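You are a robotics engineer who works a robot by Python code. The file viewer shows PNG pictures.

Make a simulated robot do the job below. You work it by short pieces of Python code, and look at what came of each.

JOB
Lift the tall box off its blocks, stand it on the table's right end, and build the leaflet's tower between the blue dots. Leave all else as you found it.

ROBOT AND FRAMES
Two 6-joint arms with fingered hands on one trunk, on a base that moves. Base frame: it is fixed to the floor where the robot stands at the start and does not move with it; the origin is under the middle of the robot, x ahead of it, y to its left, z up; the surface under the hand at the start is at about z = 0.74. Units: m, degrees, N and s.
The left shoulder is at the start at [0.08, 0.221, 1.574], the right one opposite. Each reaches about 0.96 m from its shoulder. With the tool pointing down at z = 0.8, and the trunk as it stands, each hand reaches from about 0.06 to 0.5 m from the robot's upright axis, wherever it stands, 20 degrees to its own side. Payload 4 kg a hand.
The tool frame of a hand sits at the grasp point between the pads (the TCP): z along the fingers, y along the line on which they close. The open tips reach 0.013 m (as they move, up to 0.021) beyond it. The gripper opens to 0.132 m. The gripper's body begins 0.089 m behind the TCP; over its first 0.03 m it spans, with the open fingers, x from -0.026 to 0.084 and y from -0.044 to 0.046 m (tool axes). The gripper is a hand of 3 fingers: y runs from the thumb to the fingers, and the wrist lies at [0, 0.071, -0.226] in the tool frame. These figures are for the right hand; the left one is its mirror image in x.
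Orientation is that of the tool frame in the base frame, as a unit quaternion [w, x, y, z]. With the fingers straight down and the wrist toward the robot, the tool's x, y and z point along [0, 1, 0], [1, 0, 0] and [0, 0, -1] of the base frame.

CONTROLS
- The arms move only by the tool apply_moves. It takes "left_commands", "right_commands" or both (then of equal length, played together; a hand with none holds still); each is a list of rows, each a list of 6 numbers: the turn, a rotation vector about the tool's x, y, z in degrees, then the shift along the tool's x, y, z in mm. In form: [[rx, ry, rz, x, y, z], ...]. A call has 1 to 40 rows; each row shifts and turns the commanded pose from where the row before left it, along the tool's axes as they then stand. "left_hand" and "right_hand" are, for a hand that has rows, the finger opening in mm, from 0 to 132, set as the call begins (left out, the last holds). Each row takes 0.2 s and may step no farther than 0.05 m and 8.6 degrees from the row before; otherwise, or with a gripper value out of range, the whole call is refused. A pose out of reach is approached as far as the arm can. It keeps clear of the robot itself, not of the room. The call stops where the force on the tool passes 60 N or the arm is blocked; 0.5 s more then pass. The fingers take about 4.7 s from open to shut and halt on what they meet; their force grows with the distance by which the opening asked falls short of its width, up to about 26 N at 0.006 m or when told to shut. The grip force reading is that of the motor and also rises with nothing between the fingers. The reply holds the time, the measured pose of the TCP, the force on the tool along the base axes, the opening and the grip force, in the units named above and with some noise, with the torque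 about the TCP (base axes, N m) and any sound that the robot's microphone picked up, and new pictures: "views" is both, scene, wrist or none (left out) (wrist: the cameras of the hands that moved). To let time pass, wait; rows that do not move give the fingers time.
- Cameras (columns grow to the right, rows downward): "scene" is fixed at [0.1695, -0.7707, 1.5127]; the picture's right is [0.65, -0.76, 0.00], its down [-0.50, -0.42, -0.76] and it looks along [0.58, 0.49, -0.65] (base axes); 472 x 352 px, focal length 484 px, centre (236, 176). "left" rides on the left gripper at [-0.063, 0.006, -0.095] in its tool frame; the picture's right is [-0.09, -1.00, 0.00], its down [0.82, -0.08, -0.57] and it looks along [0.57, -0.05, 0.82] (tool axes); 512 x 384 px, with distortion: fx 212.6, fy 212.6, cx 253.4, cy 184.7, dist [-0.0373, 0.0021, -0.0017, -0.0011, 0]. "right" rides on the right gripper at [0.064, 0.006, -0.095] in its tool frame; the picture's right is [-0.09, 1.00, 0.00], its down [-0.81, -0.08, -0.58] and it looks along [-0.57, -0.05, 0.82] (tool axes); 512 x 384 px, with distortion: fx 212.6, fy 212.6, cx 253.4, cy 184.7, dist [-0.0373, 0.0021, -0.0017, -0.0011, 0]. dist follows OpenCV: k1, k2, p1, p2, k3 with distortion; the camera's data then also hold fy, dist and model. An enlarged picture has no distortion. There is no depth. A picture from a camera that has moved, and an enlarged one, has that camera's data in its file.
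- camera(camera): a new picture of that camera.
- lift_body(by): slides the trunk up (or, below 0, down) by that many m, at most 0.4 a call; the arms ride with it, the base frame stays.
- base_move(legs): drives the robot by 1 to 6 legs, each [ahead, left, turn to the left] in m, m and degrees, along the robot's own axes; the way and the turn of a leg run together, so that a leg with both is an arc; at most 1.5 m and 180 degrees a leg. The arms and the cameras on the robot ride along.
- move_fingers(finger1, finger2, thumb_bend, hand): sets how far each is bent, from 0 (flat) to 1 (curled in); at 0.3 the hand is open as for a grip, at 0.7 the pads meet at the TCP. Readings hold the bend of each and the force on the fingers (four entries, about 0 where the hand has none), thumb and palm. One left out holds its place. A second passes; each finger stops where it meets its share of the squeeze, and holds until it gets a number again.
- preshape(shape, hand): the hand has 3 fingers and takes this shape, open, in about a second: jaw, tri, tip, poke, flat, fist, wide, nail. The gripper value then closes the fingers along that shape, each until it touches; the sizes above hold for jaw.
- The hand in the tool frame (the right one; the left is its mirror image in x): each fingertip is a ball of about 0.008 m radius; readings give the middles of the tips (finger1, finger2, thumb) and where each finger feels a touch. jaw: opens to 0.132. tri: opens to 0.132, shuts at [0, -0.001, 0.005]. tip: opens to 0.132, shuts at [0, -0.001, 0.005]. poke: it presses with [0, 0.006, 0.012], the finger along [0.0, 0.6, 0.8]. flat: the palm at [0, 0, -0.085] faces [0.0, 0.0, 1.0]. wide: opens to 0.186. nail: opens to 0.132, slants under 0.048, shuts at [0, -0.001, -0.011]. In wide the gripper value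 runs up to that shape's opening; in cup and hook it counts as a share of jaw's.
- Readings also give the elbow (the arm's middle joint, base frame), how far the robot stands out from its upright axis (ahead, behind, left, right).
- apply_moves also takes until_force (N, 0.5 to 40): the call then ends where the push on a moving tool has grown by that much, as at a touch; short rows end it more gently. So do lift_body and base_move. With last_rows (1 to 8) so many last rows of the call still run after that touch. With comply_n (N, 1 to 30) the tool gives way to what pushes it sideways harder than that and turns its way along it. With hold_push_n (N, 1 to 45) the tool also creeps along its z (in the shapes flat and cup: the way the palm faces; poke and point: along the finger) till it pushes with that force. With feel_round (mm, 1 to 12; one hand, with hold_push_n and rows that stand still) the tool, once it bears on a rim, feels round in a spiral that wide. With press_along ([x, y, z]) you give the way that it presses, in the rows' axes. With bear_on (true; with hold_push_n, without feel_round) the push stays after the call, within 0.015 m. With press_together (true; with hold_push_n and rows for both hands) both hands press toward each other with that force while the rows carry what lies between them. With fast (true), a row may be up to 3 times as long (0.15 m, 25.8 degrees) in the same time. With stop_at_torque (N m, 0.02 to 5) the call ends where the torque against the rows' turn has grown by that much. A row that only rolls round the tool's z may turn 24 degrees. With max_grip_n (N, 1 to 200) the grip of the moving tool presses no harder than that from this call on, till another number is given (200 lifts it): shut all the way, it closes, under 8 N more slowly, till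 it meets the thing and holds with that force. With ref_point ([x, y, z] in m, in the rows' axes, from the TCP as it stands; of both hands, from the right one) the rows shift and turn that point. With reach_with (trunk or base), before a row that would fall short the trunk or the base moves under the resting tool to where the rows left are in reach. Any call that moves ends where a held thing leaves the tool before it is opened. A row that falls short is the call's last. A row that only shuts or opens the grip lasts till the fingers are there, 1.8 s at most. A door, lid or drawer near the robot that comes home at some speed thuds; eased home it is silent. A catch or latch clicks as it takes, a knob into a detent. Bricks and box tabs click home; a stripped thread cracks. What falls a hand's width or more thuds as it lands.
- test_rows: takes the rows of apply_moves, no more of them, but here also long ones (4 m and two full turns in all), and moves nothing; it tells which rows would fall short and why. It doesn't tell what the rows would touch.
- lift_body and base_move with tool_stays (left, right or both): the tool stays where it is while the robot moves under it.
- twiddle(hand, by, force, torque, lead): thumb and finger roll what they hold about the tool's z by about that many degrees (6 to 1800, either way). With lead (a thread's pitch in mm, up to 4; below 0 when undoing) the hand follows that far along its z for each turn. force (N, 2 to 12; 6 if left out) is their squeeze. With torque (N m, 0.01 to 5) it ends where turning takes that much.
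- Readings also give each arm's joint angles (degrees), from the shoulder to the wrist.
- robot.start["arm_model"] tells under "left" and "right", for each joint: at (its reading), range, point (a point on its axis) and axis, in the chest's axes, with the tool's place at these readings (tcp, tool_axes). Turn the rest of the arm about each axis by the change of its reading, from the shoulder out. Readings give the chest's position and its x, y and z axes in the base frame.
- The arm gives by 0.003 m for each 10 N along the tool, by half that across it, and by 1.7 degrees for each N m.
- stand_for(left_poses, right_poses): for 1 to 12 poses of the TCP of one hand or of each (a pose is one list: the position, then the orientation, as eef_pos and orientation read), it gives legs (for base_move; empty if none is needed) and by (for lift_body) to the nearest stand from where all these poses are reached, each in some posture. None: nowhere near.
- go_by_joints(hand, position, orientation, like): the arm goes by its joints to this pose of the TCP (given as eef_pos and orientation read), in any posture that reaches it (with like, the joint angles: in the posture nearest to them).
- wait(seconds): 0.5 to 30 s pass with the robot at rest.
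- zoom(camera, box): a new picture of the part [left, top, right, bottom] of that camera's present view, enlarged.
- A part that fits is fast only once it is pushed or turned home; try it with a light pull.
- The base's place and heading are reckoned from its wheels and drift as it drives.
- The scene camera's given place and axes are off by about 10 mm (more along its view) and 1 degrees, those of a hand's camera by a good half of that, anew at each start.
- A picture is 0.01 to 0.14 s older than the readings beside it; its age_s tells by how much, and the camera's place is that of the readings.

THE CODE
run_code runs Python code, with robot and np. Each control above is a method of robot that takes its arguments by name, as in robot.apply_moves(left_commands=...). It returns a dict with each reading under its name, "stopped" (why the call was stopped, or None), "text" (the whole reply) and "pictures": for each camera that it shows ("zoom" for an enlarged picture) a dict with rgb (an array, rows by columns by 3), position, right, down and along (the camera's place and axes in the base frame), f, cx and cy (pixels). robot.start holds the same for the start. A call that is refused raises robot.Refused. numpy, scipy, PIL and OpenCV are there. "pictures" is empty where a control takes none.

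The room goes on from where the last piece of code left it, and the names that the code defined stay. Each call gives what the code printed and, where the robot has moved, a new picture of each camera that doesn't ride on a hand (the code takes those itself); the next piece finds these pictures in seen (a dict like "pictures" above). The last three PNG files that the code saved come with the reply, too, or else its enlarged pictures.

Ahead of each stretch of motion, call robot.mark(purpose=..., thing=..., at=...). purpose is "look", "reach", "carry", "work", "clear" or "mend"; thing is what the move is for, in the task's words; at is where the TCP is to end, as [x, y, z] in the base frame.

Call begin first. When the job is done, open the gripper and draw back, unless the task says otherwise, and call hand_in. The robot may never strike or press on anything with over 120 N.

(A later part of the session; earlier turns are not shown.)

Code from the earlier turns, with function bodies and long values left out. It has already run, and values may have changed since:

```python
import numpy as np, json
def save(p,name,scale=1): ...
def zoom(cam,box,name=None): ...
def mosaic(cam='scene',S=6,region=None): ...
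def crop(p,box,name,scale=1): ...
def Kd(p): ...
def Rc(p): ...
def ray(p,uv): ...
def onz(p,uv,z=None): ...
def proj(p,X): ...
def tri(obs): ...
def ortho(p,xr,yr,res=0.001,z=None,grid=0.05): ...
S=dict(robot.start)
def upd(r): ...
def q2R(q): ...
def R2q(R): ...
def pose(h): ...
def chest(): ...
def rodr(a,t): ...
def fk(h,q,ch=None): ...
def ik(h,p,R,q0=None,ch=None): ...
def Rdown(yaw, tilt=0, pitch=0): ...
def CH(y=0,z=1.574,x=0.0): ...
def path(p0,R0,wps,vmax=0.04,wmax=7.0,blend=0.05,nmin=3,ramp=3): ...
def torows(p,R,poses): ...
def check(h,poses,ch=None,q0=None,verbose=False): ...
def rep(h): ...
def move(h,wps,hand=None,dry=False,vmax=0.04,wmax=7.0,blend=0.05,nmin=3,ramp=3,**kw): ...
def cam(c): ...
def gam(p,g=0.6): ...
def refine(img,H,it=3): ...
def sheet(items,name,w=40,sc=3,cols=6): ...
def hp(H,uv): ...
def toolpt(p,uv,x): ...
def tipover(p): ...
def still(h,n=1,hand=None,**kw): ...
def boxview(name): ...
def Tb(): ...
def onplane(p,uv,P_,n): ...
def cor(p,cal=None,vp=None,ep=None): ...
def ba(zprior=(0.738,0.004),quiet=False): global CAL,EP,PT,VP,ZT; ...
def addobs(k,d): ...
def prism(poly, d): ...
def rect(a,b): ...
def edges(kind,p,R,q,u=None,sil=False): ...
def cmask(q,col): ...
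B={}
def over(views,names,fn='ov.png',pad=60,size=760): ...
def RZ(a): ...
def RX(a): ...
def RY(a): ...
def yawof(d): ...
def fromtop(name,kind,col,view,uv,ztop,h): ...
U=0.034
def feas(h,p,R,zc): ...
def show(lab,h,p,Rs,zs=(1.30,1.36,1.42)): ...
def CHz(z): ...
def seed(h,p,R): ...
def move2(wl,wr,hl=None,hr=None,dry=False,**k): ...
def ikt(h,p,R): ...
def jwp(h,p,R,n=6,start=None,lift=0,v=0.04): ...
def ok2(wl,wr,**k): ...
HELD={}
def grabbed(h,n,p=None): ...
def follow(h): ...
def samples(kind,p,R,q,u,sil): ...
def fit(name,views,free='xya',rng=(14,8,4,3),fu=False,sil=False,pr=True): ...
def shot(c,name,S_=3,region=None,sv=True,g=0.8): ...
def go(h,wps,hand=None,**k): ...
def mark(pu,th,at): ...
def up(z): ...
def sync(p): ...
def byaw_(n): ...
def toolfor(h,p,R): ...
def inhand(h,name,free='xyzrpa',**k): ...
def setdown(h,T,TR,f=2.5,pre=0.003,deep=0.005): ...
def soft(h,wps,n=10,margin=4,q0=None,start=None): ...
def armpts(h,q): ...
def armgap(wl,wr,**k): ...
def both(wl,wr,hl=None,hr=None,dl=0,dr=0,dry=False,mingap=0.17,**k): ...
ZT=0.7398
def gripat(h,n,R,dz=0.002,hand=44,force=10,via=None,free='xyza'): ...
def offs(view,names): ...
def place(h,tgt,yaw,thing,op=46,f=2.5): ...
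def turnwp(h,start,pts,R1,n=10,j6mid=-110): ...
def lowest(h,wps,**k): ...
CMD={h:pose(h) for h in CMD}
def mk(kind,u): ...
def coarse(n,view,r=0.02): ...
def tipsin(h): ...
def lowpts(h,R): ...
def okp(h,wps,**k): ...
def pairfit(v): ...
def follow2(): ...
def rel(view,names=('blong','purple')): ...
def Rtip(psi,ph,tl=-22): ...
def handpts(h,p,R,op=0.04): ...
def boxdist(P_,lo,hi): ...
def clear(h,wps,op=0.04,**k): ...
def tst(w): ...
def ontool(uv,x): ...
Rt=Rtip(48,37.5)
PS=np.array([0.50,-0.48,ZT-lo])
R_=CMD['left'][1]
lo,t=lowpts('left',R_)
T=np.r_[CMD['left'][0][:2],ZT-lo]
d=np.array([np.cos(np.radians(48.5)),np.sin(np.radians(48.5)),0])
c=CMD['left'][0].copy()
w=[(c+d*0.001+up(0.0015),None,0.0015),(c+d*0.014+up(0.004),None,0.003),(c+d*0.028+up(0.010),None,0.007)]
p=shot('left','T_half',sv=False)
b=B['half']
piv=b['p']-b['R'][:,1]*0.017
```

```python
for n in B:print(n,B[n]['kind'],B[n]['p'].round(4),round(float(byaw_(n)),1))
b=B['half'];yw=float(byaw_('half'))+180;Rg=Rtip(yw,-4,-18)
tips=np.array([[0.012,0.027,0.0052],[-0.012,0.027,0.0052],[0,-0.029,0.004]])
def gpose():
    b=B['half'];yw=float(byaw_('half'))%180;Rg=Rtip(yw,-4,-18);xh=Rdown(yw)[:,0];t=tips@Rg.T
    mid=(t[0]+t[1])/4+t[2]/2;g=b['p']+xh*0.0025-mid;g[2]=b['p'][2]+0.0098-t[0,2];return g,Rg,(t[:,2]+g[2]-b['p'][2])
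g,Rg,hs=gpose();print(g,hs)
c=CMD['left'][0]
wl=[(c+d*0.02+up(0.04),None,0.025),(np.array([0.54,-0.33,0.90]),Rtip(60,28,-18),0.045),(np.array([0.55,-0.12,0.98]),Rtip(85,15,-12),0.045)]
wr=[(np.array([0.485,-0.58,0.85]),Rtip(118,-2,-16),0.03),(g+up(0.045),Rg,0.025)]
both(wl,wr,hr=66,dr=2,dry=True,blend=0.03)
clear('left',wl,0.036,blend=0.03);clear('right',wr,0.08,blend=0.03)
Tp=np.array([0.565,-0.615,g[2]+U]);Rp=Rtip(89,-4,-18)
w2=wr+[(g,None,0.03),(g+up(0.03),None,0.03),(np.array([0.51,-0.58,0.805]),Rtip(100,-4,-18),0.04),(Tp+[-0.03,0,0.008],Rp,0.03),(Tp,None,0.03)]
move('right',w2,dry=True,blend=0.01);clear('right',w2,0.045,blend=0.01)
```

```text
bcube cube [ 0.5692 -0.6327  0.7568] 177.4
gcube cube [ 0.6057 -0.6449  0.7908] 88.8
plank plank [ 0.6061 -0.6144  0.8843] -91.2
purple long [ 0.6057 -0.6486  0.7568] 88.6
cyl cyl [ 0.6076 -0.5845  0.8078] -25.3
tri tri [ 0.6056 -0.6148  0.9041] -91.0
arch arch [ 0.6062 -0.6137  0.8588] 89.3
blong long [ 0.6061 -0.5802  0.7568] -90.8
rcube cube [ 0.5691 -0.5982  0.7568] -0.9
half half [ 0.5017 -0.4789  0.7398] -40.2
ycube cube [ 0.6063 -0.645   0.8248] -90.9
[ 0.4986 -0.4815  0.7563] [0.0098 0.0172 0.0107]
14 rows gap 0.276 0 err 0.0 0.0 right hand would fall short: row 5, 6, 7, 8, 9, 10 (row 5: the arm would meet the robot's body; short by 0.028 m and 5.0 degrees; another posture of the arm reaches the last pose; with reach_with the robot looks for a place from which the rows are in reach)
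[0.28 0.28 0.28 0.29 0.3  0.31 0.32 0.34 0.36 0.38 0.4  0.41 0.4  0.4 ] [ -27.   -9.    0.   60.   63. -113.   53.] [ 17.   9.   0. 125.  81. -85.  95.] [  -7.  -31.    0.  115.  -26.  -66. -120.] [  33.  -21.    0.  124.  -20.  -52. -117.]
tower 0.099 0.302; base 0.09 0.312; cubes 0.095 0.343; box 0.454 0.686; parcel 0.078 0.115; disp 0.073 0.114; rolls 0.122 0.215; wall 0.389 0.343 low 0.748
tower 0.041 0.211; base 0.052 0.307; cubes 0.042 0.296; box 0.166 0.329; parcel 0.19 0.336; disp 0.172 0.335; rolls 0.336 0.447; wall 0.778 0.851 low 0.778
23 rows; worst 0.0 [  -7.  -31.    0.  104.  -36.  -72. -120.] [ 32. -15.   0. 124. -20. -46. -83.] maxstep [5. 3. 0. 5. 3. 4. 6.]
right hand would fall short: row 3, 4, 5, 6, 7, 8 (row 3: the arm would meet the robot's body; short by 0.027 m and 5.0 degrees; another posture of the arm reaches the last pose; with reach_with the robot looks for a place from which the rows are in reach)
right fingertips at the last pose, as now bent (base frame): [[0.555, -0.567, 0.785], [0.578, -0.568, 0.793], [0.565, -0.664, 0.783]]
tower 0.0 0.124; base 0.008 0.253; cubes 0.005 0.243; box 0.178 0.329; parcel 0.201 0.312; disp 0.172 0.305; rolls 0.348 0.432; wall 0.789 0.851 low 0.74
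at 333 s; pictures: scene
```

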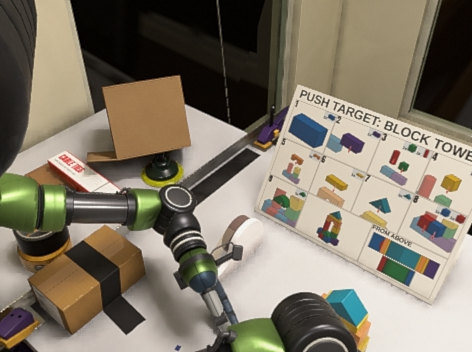

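```python
for mid,Rm,hh in [([0.50,-0.60,0.825],Rtip(108,-4,-10),0.04),([0.505,-0.59,0.82],Rtip(112,-5,-10),0.04)]:
    wr=[(np.array(mid),Rm,0.03),(g+up(hh),Rg,0.025)]
    both(wl,wr,hr=66,dr=2,dry=True,blend=0.03);clear('right',wr,0.08,blend=0.03)
    w2=wr+[(g,None,0.03),(g+up(0.03),None,0.03),(np.array([0.51,-0.58,0.80]),Rtip(100,-4,-18),0.04),(Tp+[-0.03,0,0.008],Rp,0.03),(Tp,None,0.03)]
    move('right',w2,dry=True,blend=0.01)
```

```text
14 rows gap 0.276 0 err 0.0 0.0 right hand would fall short: row 6, 7, 8, 9, 10, 11, 12, 13 (row 6: the arm would meet the robot's body; short by 0.029 m and 3.0 degrees; another posture of the arm reaches the last pose; with reach_with the robot looks for a place from which the rows are in reach)
[0.28 0.28 0.28 0.29 0.3  0.31 0.32 0.33 0.35 0.38 0.39 0.4  0.4  0.4 ] [ -27.   -9.    0.   60.   63. -113.   53.] [ 17.   9.   0. 125.  81. -85.  95.] [  -7.  -28.    0.  114.  -29.  -70. -119.] [  33.  -21.    0.  120.  -20.  -51. -111.]
tower 0.036 0.192; base 0.04 0.303; cubes 0.026 0.291; box 0.166 0.328; parcel 0.19 0.333; disp 0.172 0.332; rolls 0.336 0.445; wall 0.778 0.851 low 0.773
23 rows; worst 0.0 [  -7.  -28.    0.  104.  -36.  -72. -119.] [ 32. -15.   0. 120. -21. -46. -83.] maxstep [6. 3. 0. 4. 3. 4. 6.]
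right hand would fall short: row 4, 5, 6, 7, 8, 9, 10, 11, 12 (row 4: the arm would meet the robot's body; short by 0.028 m and 3.0 degrees; another posture of the arm reaches the last pose; with reach_with the robot looks for a place from which the rows are in reach)
right fingertips at the last pose, as now bent (base frame): [[0.556, -0.567, 0.786], [0.579, -0.568, 0.793], [0.565, -0.664, 0.783]]
14 rows gap 0.276 0 err 0.0 0.0 right hand would fall short: row 6, 7, 8, 9, 10, 11, 12, 13, 14 (row 6: the arm would meet the robot's body; short by 0.026 m and 3.0 degrees; another posture of the arm reaches the last pose; with reach_with the robot looks for a place from which the rows are in reach)
[0.28 0.28 0.28 0.29 0.3  0.31 0.32 0.34 0.35 0.38 0.39 0.4  0.4  0.4 ] [ -27.   -9.    0.   60.   63. -113.   53.] [ 17.   9.   0. 125.  81. -85.  95.] [  -7.  -28.    0.  114.  -27.  -69. -119.] [  33.  -21.    0.  120.  -20.  -51. -113.]
tower 0.034 0.186; base 0.038 0.303; cubes 0.024 0.291; box 0.165 0.328; parcel 0.19 0.333; disp 0.172 0.332; rolls 0.336 0.445; wall 0.778 0.851 low 0.773
23 rows; worst 0.0 [  -7.  -28.    0.  104.  -36.  -72. -119.] [ 32. -15.   0. 120. -21. -46. -83.] maxstep [5. 3. 0. 4. 3. 4. 6.]
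right hand would fall short: row 4, 5, 6, 7, 8, 9, 10, 11, 12 (row 4: the arm would meet the robot's body; short by 0.022 m and 3.0 degrees; another posture of the arm reaches the last pose; with reach_with the robot looks for a place from which the rows are in reach)
right fingertips at the last pose, as now bent (base frame): [[0.556, -0.567, 0.785], [0.578, -0.567, 0.792], [0.565, -0.664, 0.783]]
at 333 s; pictures: scene
```

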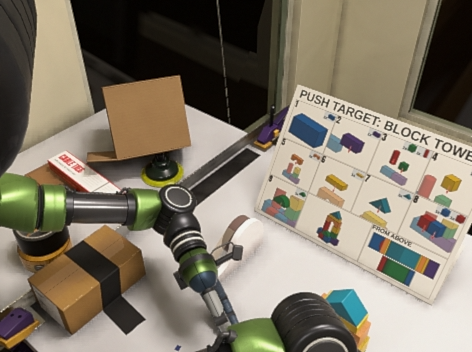

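```python
print({k:S[k] for k in S if 'elbow' in k or 'chest' in k or 'stand' in k or 'base' in k})
P_=path(*CMD['right'],w2,blend=0.01);e,Q=check('right',P_)
for i,((p,R),q) in enumerate(zip(P_,Q)):
    A=armpts('right',q);print(i+1,p.round(3),'wrist',(p+R@[0,.071,-.226]).round(3),'elbow',A[3].round(3),A[4].round(3),q.round(0))
```

```text
{'left_elbow': [0.3058, -0.124, 1.0605], 'right_elbow': [0.1349, -0.4629, 1.0618], 'stands out': [0.496, 0.29, 0.317, 0.498], 'chest position': [0.1421, -0.3016, 1.4249], 'chest axes': [[1.0, -0.0014, -0.0013], [0.0014, 1.0, 0.0006], [0.0013, -0.0006, 1.0]]}
1 [ 0.482 -0.713  0.857] wrist [ 0.423 -0.648  1.078] elbow [ 0.18  -0.498  1.27 ] [ 0.168 -0.49   1.218] [  32.  -21.    0.  120.  -26.  -66. -119.]
2 [ 0.485 -0.696  0.852] wrist [ 0.426 -0.636  1.074] elbow [ 0.177 -0.499  1.27 ] [ 0.164 -0.492  1.218] [  29.  -22.    0.  120.  -26.  -66. -118.]
3 [ 0.49  -0.671  0.845] wrist [ 0.431 -0.617  1.068] elbow [ 0.174 -0.502  1.271] [ 0.16  -0.495  1.219] [  24.  -23.    0.  119.  -27.  -67. -117.]
4 [ 0.495 -0.643  0.836] wrist [ 0.437 -0.597  1.061] elbow [ 0.172 -0.505  1.271] [ 0.157 -0.5    1.219] [  19.  -23.    0.  119.  -27.  -67. -115.]
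5 [ 0.5   -0.616  0.828] wrist [ 0.443 -0.576  1.054] elbow [ 0.171 -0.51   1.271] [ 0.155 -0.506  1.219] [  14.  -23.    0.  117.  -27.  -68. -114.]
6 [ 0.504 -0.59   0.82 ] wrist [ 0.448 -0.557  1.048] elbow [ 0.171 -0.514  1.271] [ 0.155 -0.511  1.219] [   9.  -23.    0.  116.  -27.  -69. -113.]
7 [ 0.504 -0.565  0.815] wrist [ 0.438 -0.542  1.041] elbow [ 0.166 -0.516  1.272] [ 0.148 -0.514  1.221] [   5.  -24.    0.  116.  -25.  -65. -114.]
8 [ 0.502 -0.542  0.809] wrist [ 0.429 -0.529  1.034] elbow [ 0.161 -0.519  1.274] [ 0.143 -0.518  1.223] [   2.  -26.    0.  116.  -24.  -61. -115.]
9 [ 0.501 -0.518  0.804] wrist [ 0.421 -0.517  1.027] elbow [ 0.158 -0.522  1.275] [ 0.139 -0.523  1.224] [  -1.  -27.    0.  115.  -22.  -57. -116.]
10 [ 0.499 -0.494  0.799] wrist [ 0.414 -0.505  1.02 ] elbow [ 0.156 -0.526  1.276] [ 0.136 -0.528  1.226] [  -5.  -28.    0.  115.  -21.  -53. -118.]
11 [ 0.499 -0.481  0.783] wrist [ 0.411 -0.499  1.002] elbow [ 0.157 -0.528  1.275] [ 0.137 -0.53   1.225] [  -7.  -28.    0.  112.  -21.  -49. -117.]
12 [ 0.499 -0.481  0.762] wrist [ 0.411 -0.499  0.981] elbow [ 0.159 -0.528  1.275] [ 0.14  -0.53   1.224] [  -7.  -27.    0.  108.  -22.  -46. -116.]
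13 [ 0.499 -0.483  0.783] wrist [ 0.411 -0.5    1.003] elbow [ 0.157 -0.528  1.275] [ 0.137 -0.53   1.225] [  -6.  -28.    0.  112.  -21.  -49. -117.]
14 [ 0.501 -0.499  0.789] wrist [ 0.411 -0.505  1.008] elbow [ 0.156 -0.526  1.276] [ 0.136 -0.528  1.226] [  -5.  -28.    0.  113.  -24.  -52. -112.]
15 [ 0.503 -0.516  0.791] wrist [ 0.413 -0.512  1.01 ] elbow [ 0.157 -0.524  1.275] [ 0.136 -0.525  1.225] [  -3.  -28.    0.  113.  -27.  -54. -106.]
16 [ 0.505 -0.533  0.793] wrist [ 0.416 -0.518  1.013] elbow [ 0.157 -0.522  1.275] [ 0.138 -0.522  1.225] [  -1.  -27.    0.  113.  -29.  -57. -101.]
17 [ 0.506 -0.55   0.796] wrist [ 0.421 -0.524  1.015] elbow [ 0.159 -0.52   1.274] [ 0.14  -0.52   1.224] [  1. -27.   0. 113. -31. -60. -97.]
18 [ 0.508 -0.566  0.798] wrist [ 0.426 -0.531  1.017] elbow [ 0.161 -0.518  1.274] [ 0.143 -0.517  1.223] [  3. -26.   0. 113. -33. -63. -92.]
19 [ 0.514 -0.585  0.8  ] wrist [ 0.436 -0.54   1.019] elbow [ 0.166 -0.516  1.272] [ 0.148 -0.515  1.221] [  5. -24.   0. 112. -34. -67. -89.]
20 [ 0.528 -0.606  0.799] wrist [ 0.457 -0.552  1.018] elbow [ 0.175 -0.515  1.269] [ 0.161 -0.514  1.217] [  7. -21.   0. 110. -35. -70. -85.]
21 [ 0.546 -0.615  0.795] wrist [ 0.477 -0.558  1.015] elbow [ 0.184 -0.516  1.267] [ 0.173 -0.515  1.215] [  8. -18.   0. 107. -36. -71. -84.]
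22 [ 0.56  -0.615  0.792] wrist [ 0.491 -0.558  1.011] elbow [ 0.19  -0.517  1.266] [ 0.181 -0.516  1.213] [  8. -16.   0. 105. -36. -72. -83.]
23 [ 0.565 -0.615  0.79 ] wrist [ 0.496 -0.558  1.01 ] elbow [ 0.192 -0.518  1.266] [ 0.183 -0.517  1.213] [  7. -15.   0. 104. -36. -72. -83.]
at 333 s; pictures: none, as the robot has not moved
```

```python
def t1(p,R,h='right'):
    t=robot.test_rows(**{h+'_commands':torows(*CMD[h],[(np.array(p),R)])})['text'].split('\n')[0];return t[:150]
for i in (2,3,5,7,9,11,12,15,18):print(i+1,t1(*P_[i]))
for p in ([0.45,-0.643,0.836],[0.54,-0.643,0.836],[0.495,-0.643,0.80],[0.495,-0.643,0.88],[0.58,-0.643,0.836]):print(p,t1(p,P_[3][1]))
```

```text
3 every row is in reach
4 right hand would fall short: row 1 (row 1: the arm would meet the robot's body; short by 0.023 m and 3.0 degrees; the last pose is in reach with the t
6 right hand would fall short: row 1 (row 1: the arm would meet the robot's body; short by 0.082 m and 11.0 degrees; another posture of the arm reaches 
8 right hand would fall short: row 1 (row 1: the arm would meet the robot's body; short by 0.153 m and 25.0 degrees; another posture of the arm reaches 
10 right hand would fall short: row 1 (row 1: the arm would meet the robot's body; short by 0.207 m and 37.0 degrees; another posture of the arm reaches 
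12 right hand would fall short: row 1 (row 1: the arm would meet the robot's body; short by 0.23 m and 41.0 degrees; another posture of the arm reaches t
13 right hand would fall short: row 1 (row 1: the arm would meet the robot's body; short by 0.222 m and 40.0 degrees; another posture of the arm reaches 
16 right hand would fall short: row 1 (row 1: the arm would meet the robot's body; short by 0.17 m and 21.0 degrees; another posture of the arm reaches t
19 right hand would fall short: row 1 (row 1: the arm would meet the robot's body; short by 0.111 m and 6.0 degrees; another posture of the arm reaches t
[0.45, -0.643, 0.836] right hand would fall short: row 1 (row 1: the arm would meet the robot's body; short by 0.066 m and 8.0 degrees; the last pose is in reach with the t
[0.54, -0.643, 0.836] every row is in reach
[0.495, -0.643, 0.8] right hand would fall short: row 1 (row 1: the arm would meet the robot's body; short by 0.02 m and 2.0 degrees; the last pose is in reach with the tr
[0.495, -0.643, 0.88] right hand would fall short: row 1 (row 1: the arm would meet the robot's body; short by 0.014 m and 2.0 degrees; the last pose is in reach with the t
[0.58, -0.643, 0.836] every row is in reach
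at 333 s; pictures: scene
```

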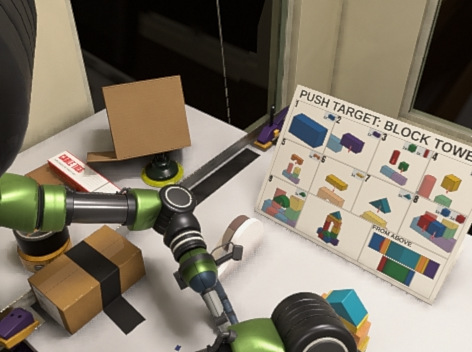

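```python
for wr in ([(np.array([0.497,-0.65,0.84]),Rtip(98,-2,-3),0.03),(np.array([0.505,-0.545,0.82]),Rtip(118,-3,-5),0.03),(g+up(0.04),Rg,0.025)],
           [(np.array([0.497,-0.65,0.84]),Rtip(98,-2,0),0.03),(np.array([0.505,-0.52,0.82]),Rtip(120,-3,-5),0.03),(g+up(0.04),Rg,0.025)]):
    both(wl,wr,hr=66,dr=2,dry=True,blend=0.03);clear('right',wr,0.08,blend=0.03)
    w2=wr+[(g,None,0.03),(g+up(0.03),None,0.03),(np.array([0.515,-0.57,0.80]),Rtip(100,-4,-18),0.04),(Tp+[-0.03,0,0.008],Rp,0.03),(Tp,None,0.03)]
    move('right',w2,dry=True,blend=0.01)
```

```text
15 rows gap 0.276 0 err 0.0 0.0 every row is in reach
[0.28 0.28 0.28 0.29 0.3  0.31 0.31 0.32 0.33 0.35 0.38 0.39 0.4  0.4  0.4 ] [ -27.   -9.    0.   60.   63. -113.   53.] [ 17.   9.   0. 125.  81. -85.  95.] [  -7.  -28.    0.  114.  -34.  -81. -119.] [  33.  -18.    0.  120.  -20.  -51. -110.]
tower 0.029 0.179; base 0.04 0.303; cubes 0.031 0.291; box 0.165 0.329; parcel 0.19 0.333; disp 0.172 0.323; rolls 0.336 0.445; wall 0.778 0.85 low 0.773
23 rows; worst 0.0 [  -7.  -28.    0.  104.  -36.  -80. -118.] [ 31. -15.   0. 120. -20. -46. -83.] maxstep [7. 3. 0. 5. 4. 7. 6.]
every row is in reach
right fingertips at the last pose, as now bent (base frame): [[0.556, -0.567, 0.785], [0.579, -0.567, 0.793], [0.565, -0.664, 0.783]]
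15 rows gap 0.276 0 err 0.0 0.0 every row is in reach
[0.28 0.28 0.28 0.29 0.3  0.3  0.3  0.31 0.32 0.33 0.36 0.38 0.4  0.4  0.4 ] [ -27.   -9.    0.   60.   63. -113.   53.] [ 17.   9.   0. 125.  81. -85.  95.] [  -9.  -28.    0.  114.  -35.  -83. -119.] [  33.  -16.    0.  120.  -20.  -51. -107.]
tower 0.028 0.174; base 0.044 0.303; cubes 0.035 0.291; box 0.166 0.33; parcel 0.19 0.333; disp 0.172 0.315; rolls 0.336 0.442; wall 0.778 0.838 low 0.773
24 rows; worst 0.0 [ -10.  -28.    0.  104.  -36.  -83. -118.] [ 31. -15.   0. 120. -21. -46. -83.] maxstep [7. 3. 0. 4. 4. 8. 6.]
every row is in reach
right fingertips at the last pose, as now bent (base frame): [[0.556, -0.567, 0.785], [0.578, -0.568, 0.792], [0.565, -0.664, 0.783]]
at 333 s; pictures: scene
```

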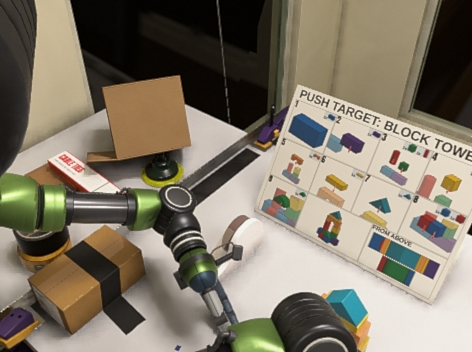

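```python
wr=[(np.array([0.497,-0.65,0.84]),Rtip(98,-2,-3),0.03),(np.array([0.505,-0.545,0.82]),Rtip(118,-3,-5),0.03),(g+up(0.04),Rg,0.025)]
mark('reach','green half-round block',g)
both(wl,wr,hl=90,hr=64,dr=2,blend=0.03)
p=shot('right','RH0',sv=False);sync(p);p0=B['half']['p'].copy()
fit('half',['RH0'],'xyza');over(['RH0'],['half'],'o.png');save(gam(p,0.8),'h1.png');print(S['right_fingertips'])
```

```text
15 rows gap 0.276 0 err 0.0 0.0 every row is in reach
left t 336.3 pos [ 0.5484 -0.1173  0.9801] err mm [-1.6  2.7  0.1] deg [-0.2 -0.2  0.1] F [-0.1, 0.2, -0.6] open 0.089 grip 0.1 ff [0.0, 0.0, 0.0, 0.0, 0.1, 0.1] stopped None
right t 336.3 pos [ 0.4981 -0.4813  0.7956] err mm [-0.5  0.2 -0.7] deg [-0.2 -0.2  0.1] F [-0.5, -0.8, 0.4] open 0.064 grip 0.0 ff [0.0, 0.1, 0.0, 0.1, 0.0, 0.0] stopped None
half [ 0.5046 -0.4773  0.7378] ZYX [-40.1   0.    0. ] u 0.034 n [78] med 0.04 inl 0.98
[[0.0118, 0.0413, 0.0051], [-0.012, 0.0408, 0.0047], [0.0006, -0.0415, 0.0037]]
at 336 s; pictures: scene, o.png, h1.png
```

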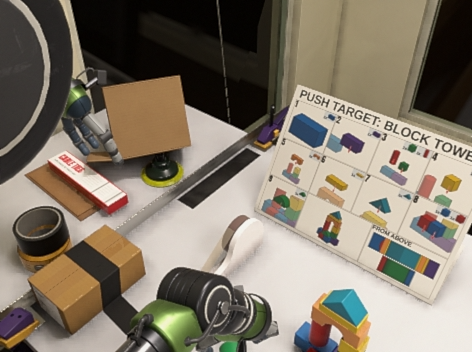

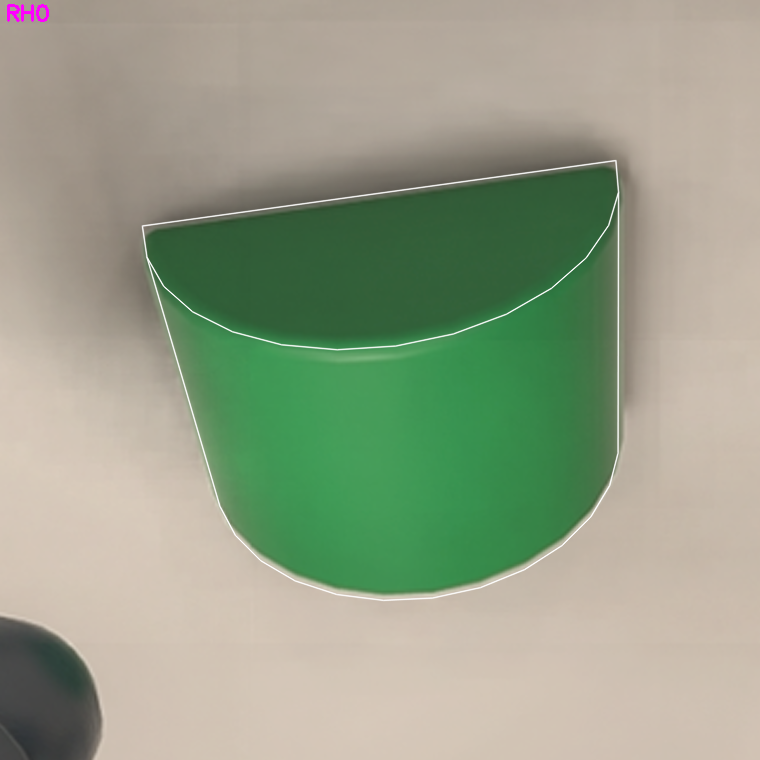

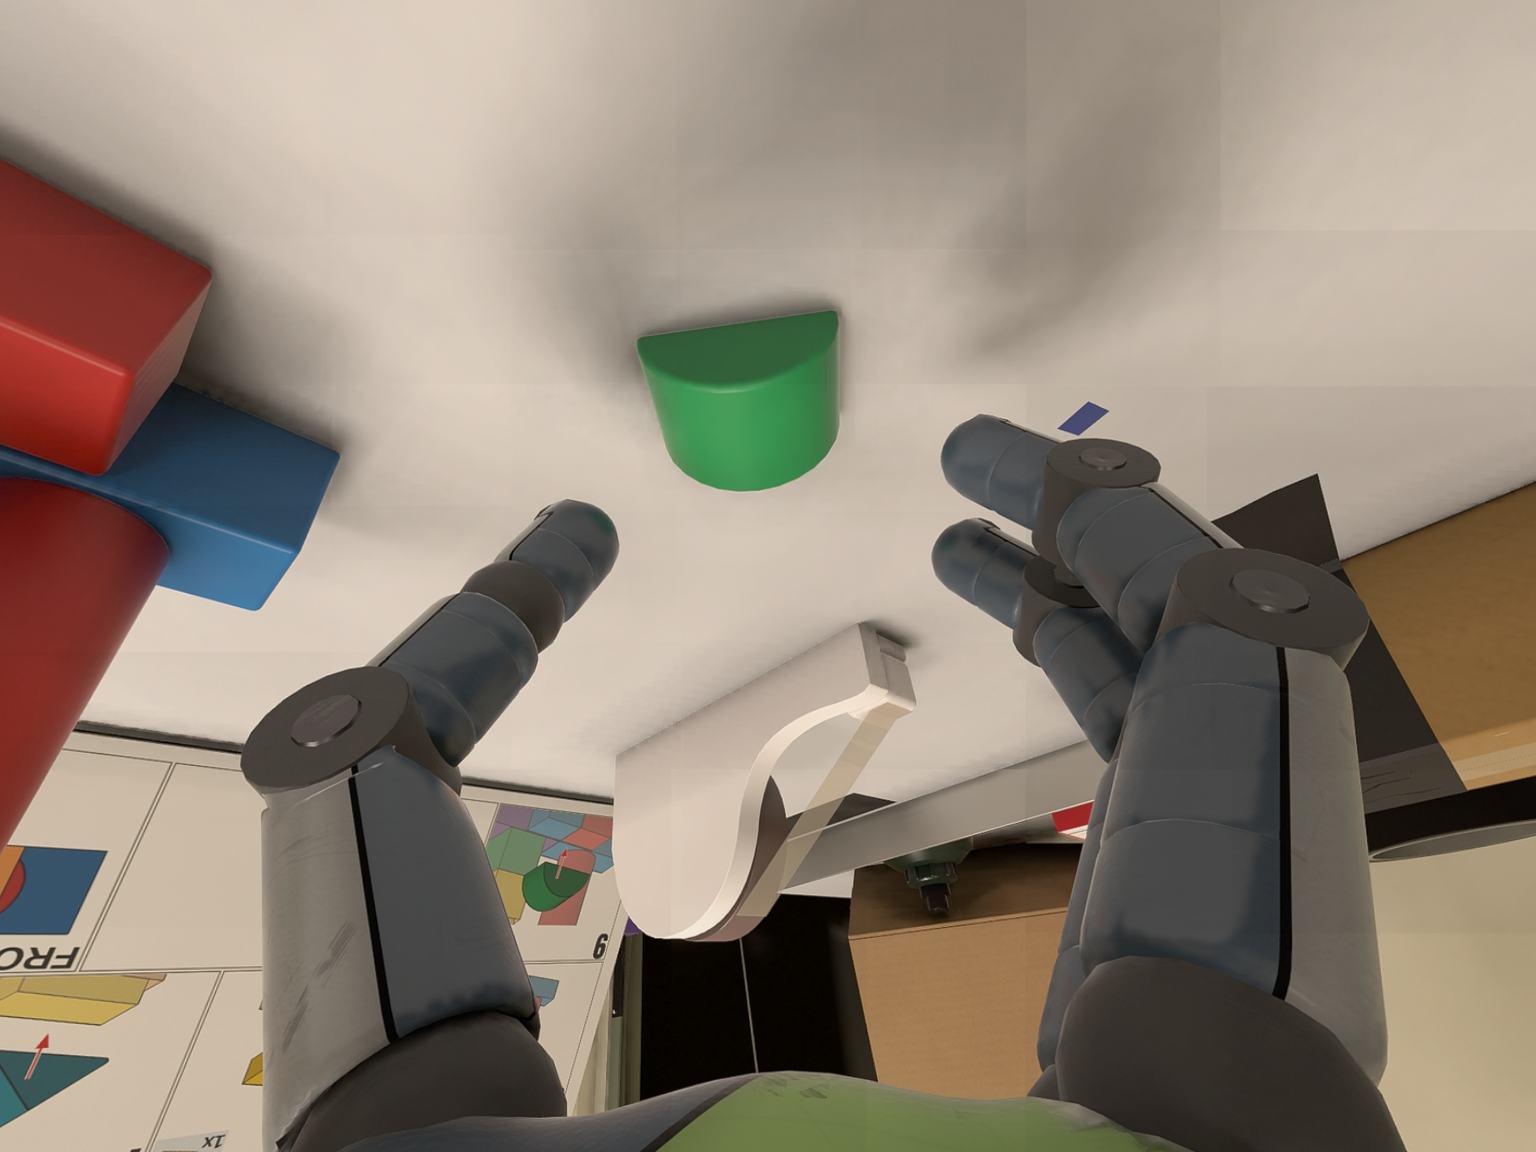

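```python
B['half']['p'][2]=ZT-0.0008;fit('half',['RH0'],'xya')
g,Rg,hs=gpose();g[2]=0.7590;print(g)
mark('reach','green half-round block',g)
go('right',[(g+up(0.012),Rg,0.014),(g,None,0.006)],blend=0.005)
p=shot('right','RH1',sv=False);sync(p)
fit('half',['RH1'],'xyza')
tp,tR=p['tool'];print((((np.array(S['right_fingertips'])@tR.T+tp)-B['half']['p'])@B['half']['R']*1000).round(1))
over(['RH1'],['half'],'o.png');crop(gam(p,0.8),(400,250,1200,800),'c.png') if False else save(gam(p,0.8),'h1.png')
```

```text
half [ 0.5041 -0.4779  0.739 ] ZYX [-40.   0.   0.] u 0.034 n [80] med 0.3 inl 0.92
[ 0.5011 -0.4805  0.759 ]
right t 337.9 pos [ 0.5011 -0.4814  0.7598] err mm [ 0.  -0.9  0.8] deg [0.3 0.4 0.1] F [0.1, 0.1, -0.6] open 0.064 grip 0.0 ff [0.0, 0.1, 0.0, 0.0, 0.0, 0.1] stopped None
half [ 0.5052 -0.4767  0.7395] ZYX [-40.1   0.    0. ] u 0.034 n [76] med 0.24 inl 0.98
[[-42.7 -15.   15.7]
 [-41.7   7.5  23.4]
 [ 40.2  -4.6  14. ]]
at 338 s; pictures: scene, o.png, h1.png
```

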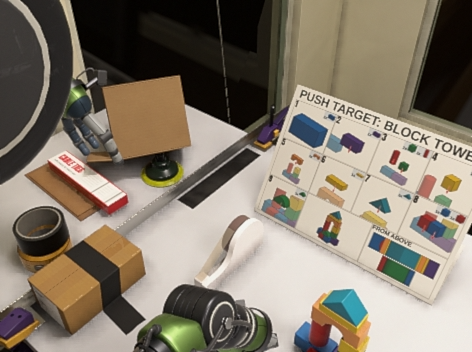

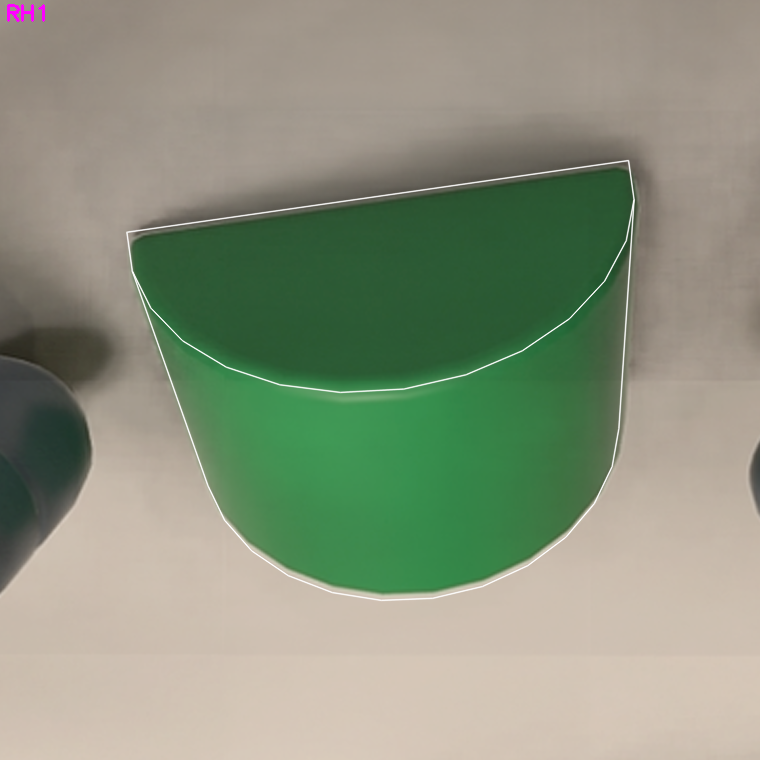

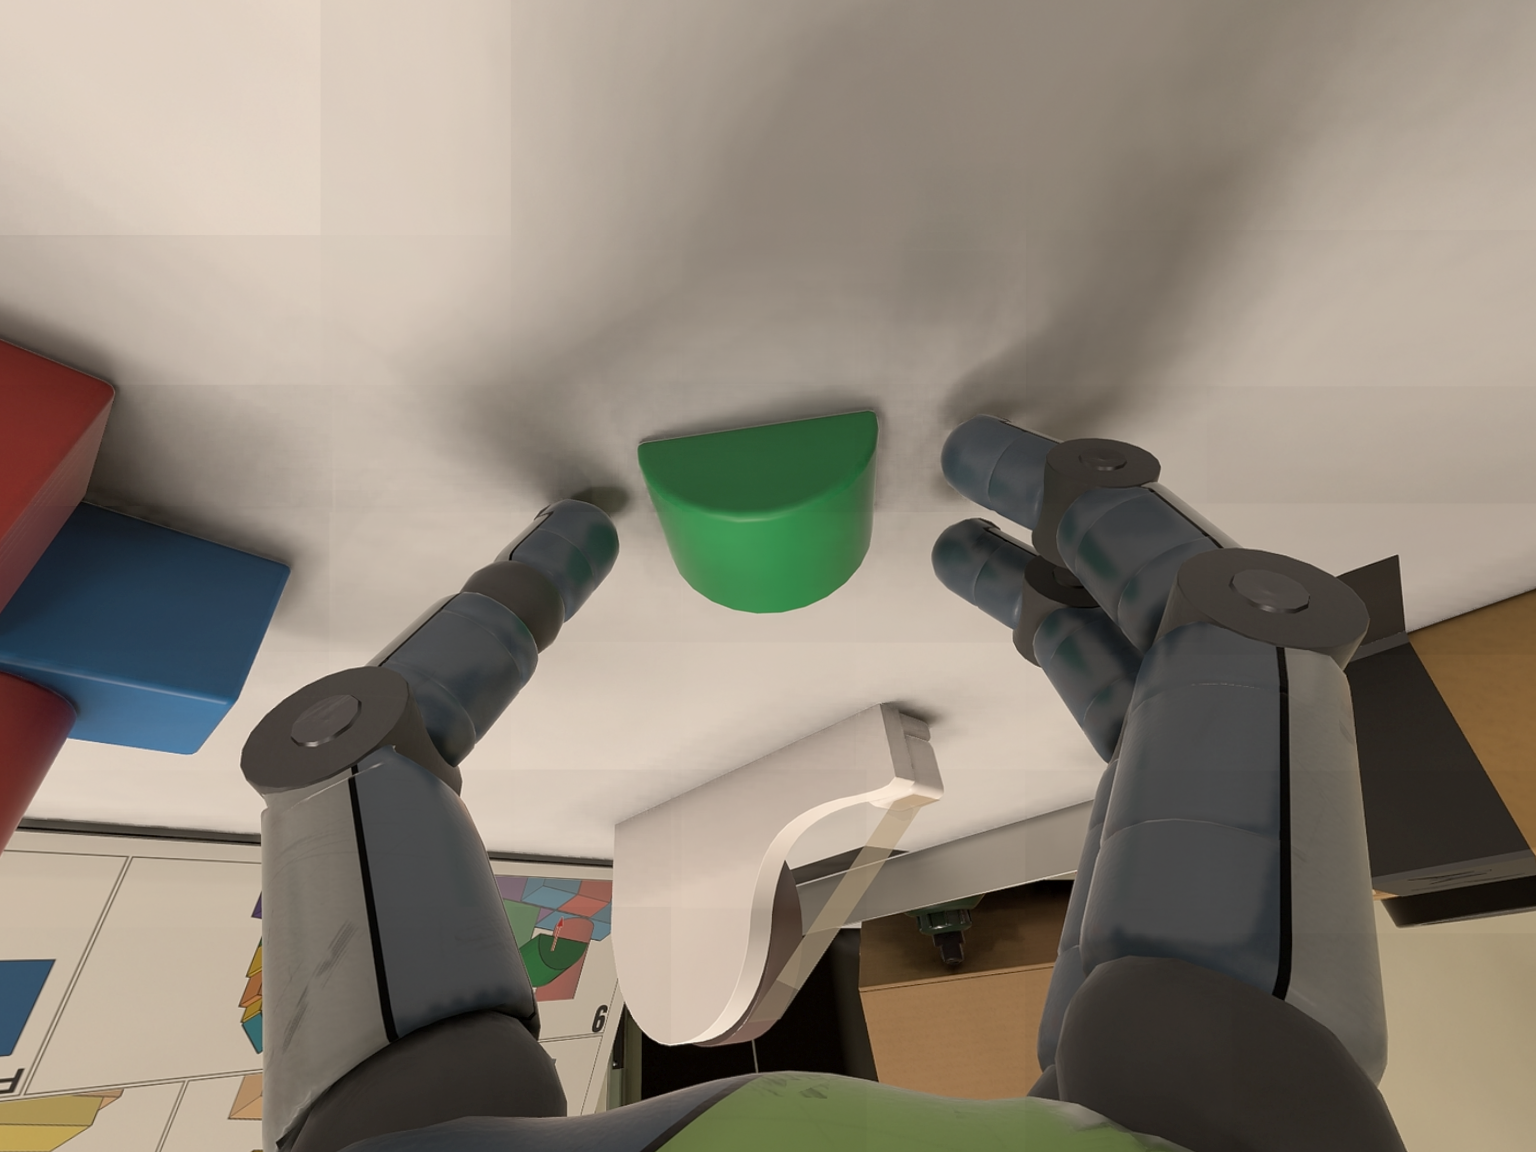

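```python
b=B['half'];g2=CMD['right'][0]+b['R'][:,1]*0.0012+b['R'][:,0]*0.001-up(0.0052)
r=go('right',[(g2,Rg,0.002)],until_force=1.5,ramp=1,nmin=1)
if r['stopped'] or max(S['right_finger_forces'] if 'right_finger_forces' in S else [0])>0.5: print('touched')
else:
    still('right',1,hand=0,max_grip_n=6);print(S['right_fingertips'],S.get('right_touch'))
    grabbed('right','half');p=inhand('right','G_half2','xyzrpa');tipsin('right')
    over(['G_half2'],['half'],'o.png');save(gam(p,0.8),'h1.png')
```

```text
right t 338.9 pos [ 0.5008 -0.4811  0.7574] err mm [-1.8 -1.2  2.1] deg [ 0.3  0.1 -0.1] F [0.8, 0.0, 1.3] open 0.0641 grip 0.1 ff [0.1, 0.0, 0.0, 0.1, 1.4, 0.0] stopped stopped in row 3 (right hand): the force on the tool changed by as much as was asked; the commanded pose now lies on the row's line, as far along as the tool got
touched
at 339 s; pictures: scene
```

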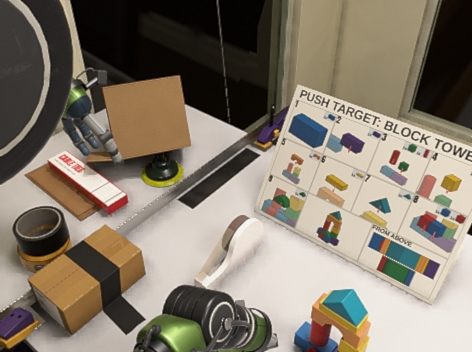

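```python
p=shot('right','RH2',sv=False);sync(p);fit('half',['RH2'],'xyza')
tp,tR=p['tool'];tt=(((np.array(S['right_fingertips'])@tR.T+tp)-B['half']['p'])@B['half']['R']*1000).round(1);print(tt)
sh=np.clip(-0.0025-tt[:2,1].mean()/1000,-0.002,0.002);print(sh)
b=B['half']
go('right',[(CMD['right'][0]+b['R'][:,1]*sh+up(0.0002),None,0.003)],hand=0,max_grip_n=6,ramp=1,nmin=1)
still('right',1,hand=0,max_grip_n=6);print(S['right_fingertips'],S.get('right_touch'))
grabbed('right','half');p=inhand('right','G_half2','xyzrpa');tipsin('right')
over(['G_half2'],['half'],'o.png');save(gam(p,0.8),'h1.png')
```

```text
half [ 0.5046 -0.4771  0.7378] ZYX [-39.9   0.    0. ] u 0.034 n [73] med 0.19 inl 0.99
[[-42.7 -14.3  15.1]
 [-41.5   8.2  22.9]
 [ 40.3  -4.3  13.8]]
0.0005500000000000006
right t 341.0 pos [ 0.5001 -0.4804  0.759 ] err mm [-1.1 -0.6  0.4] deg [-0.4 -0.2 -0.1] F [0.2, 0.4, 1.6] open 0.0371 grip 5.1 ff [3.3, 1.7, 0.0, 0.0, 5.4, 0.0] stopped None
right t 341.3 pos [ 0.5    -0.4804  0.759 ] err mm [-1.2 -0.6  0.4] deg [-0.4 -0.2  0. ] F [0.5, 0.4, 0.8] open 0.0379 grip 4.7 ff [3.2, 1.5, 0.1, 0.0, 4.8, 0.1] stopped None
[[0.0123, 0.0279, 0.0056], [-0.0117, 0.0245, 0.0041], [0.0005, -0.0275, 0.0035]] [[0.0119, 0.0223, 0.0071], [-0.0103, 0.0191, 0.0086], [0.0008, -0.0209, 0.0069]]
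in hand [ 1.3 -2.8 21.7] [161.9   3.6 -91.3]
half [ 0.5038 -0.4749  0.7376] ZYX [-37.6   1.8   0.7] u 0.034 n [59] med 0.12 inl 0.94
in hand [ 1.1 -0.8 22.8] [162.5   1.2 -93. ]
tips in block frame [[-28.9, -14.6, 14.1], [-24.2, 7.7, 22.6], [27.1, -6.4, 17.6]]
at 341 s; pictures: scene, o.png, h1.png
```

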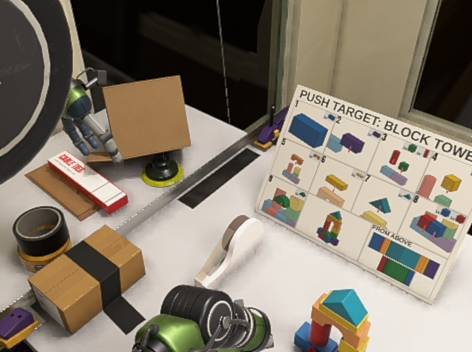

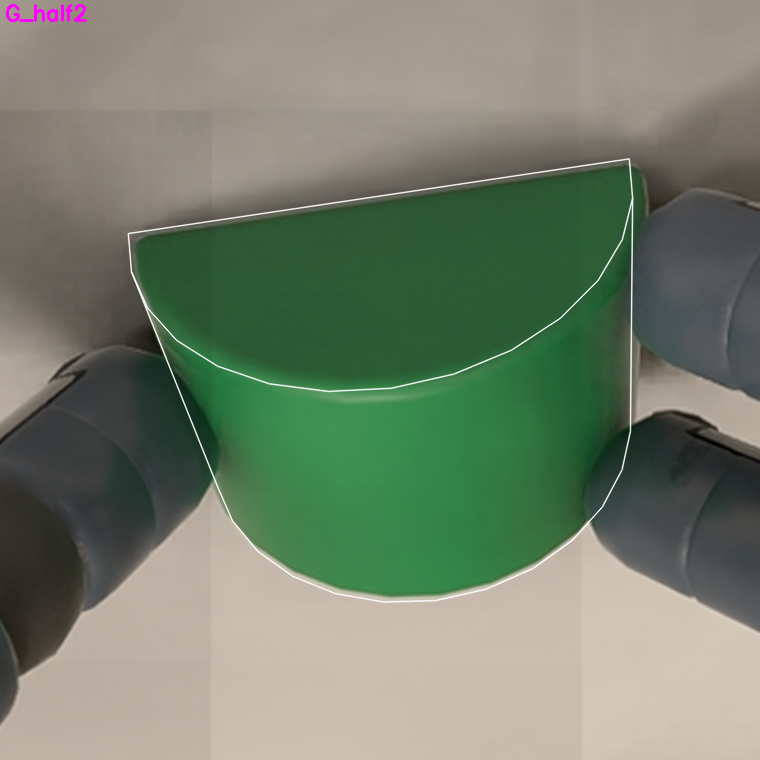

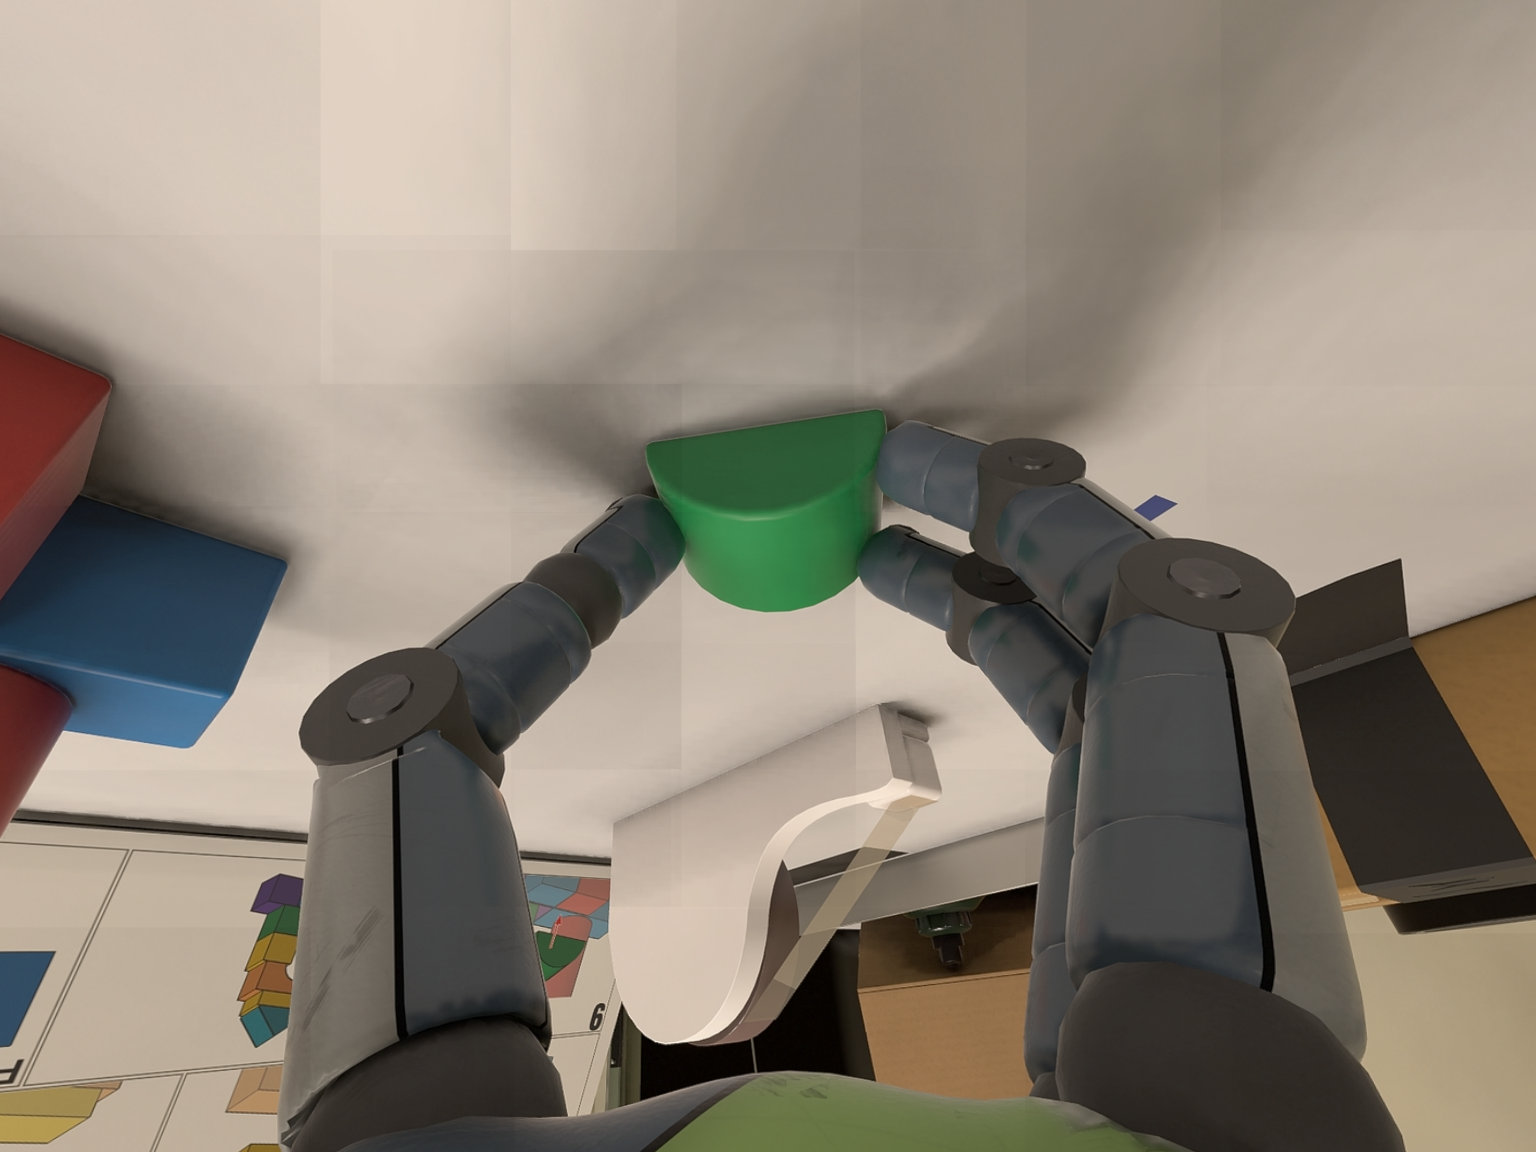

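```python
c=CMD['right'][0].copy()
mark('carry','green half-round block',np.array([0.565,-0.615,0.793]))
go('right',[(c+up(0.008),None,0.003)],ramp=1)
print(S['right_fingertips'],S.get('right_touch'))
p=inhand('right','G_half3','xyzrpa');tipsin('right')
over(['G_half3'],['half'],'o.png');save(gam(p,0.8),'h1.png')
```

```text
right t 342.7 pos [ 0.5008 -0.4812  0.7671] err mm [ 0.4 -1.3 -0.6] deg [-0.   0.1  0. ] F [0.1, 0.1, 1.7] open 0.0313 grip 5.2 ff [1.1, 0.4, 0.0, 0.0, 1.2, 0.0] stopped None
[[0.0112, 0.0231, 0.0043], [-0.0122, 0.0196, 0.0042], [-0.0004, -0.021, 0.0033]] [[0.0123, 0.0187, 0.0089], [-0.0068, 0.0184, 0.0132], [0.0035, -0.0165, 0.0085]]
half [ 0.5023 -0.4762  0.739 ] ZYX [-33.4  -0.5  -2.2] u 0.034 n [47] med 0.15 inl 1.0
in hand [ 4.9 -0.4 28.4] [159.5   2.1 -97.7]
tips in block frame [[-23.2, -11.6, 22.3], [-16.6, 9.7, 30.2], [22.0, -6.2, 23.7]]
at 343 s; pictures: scene, o.png, h1.png
```

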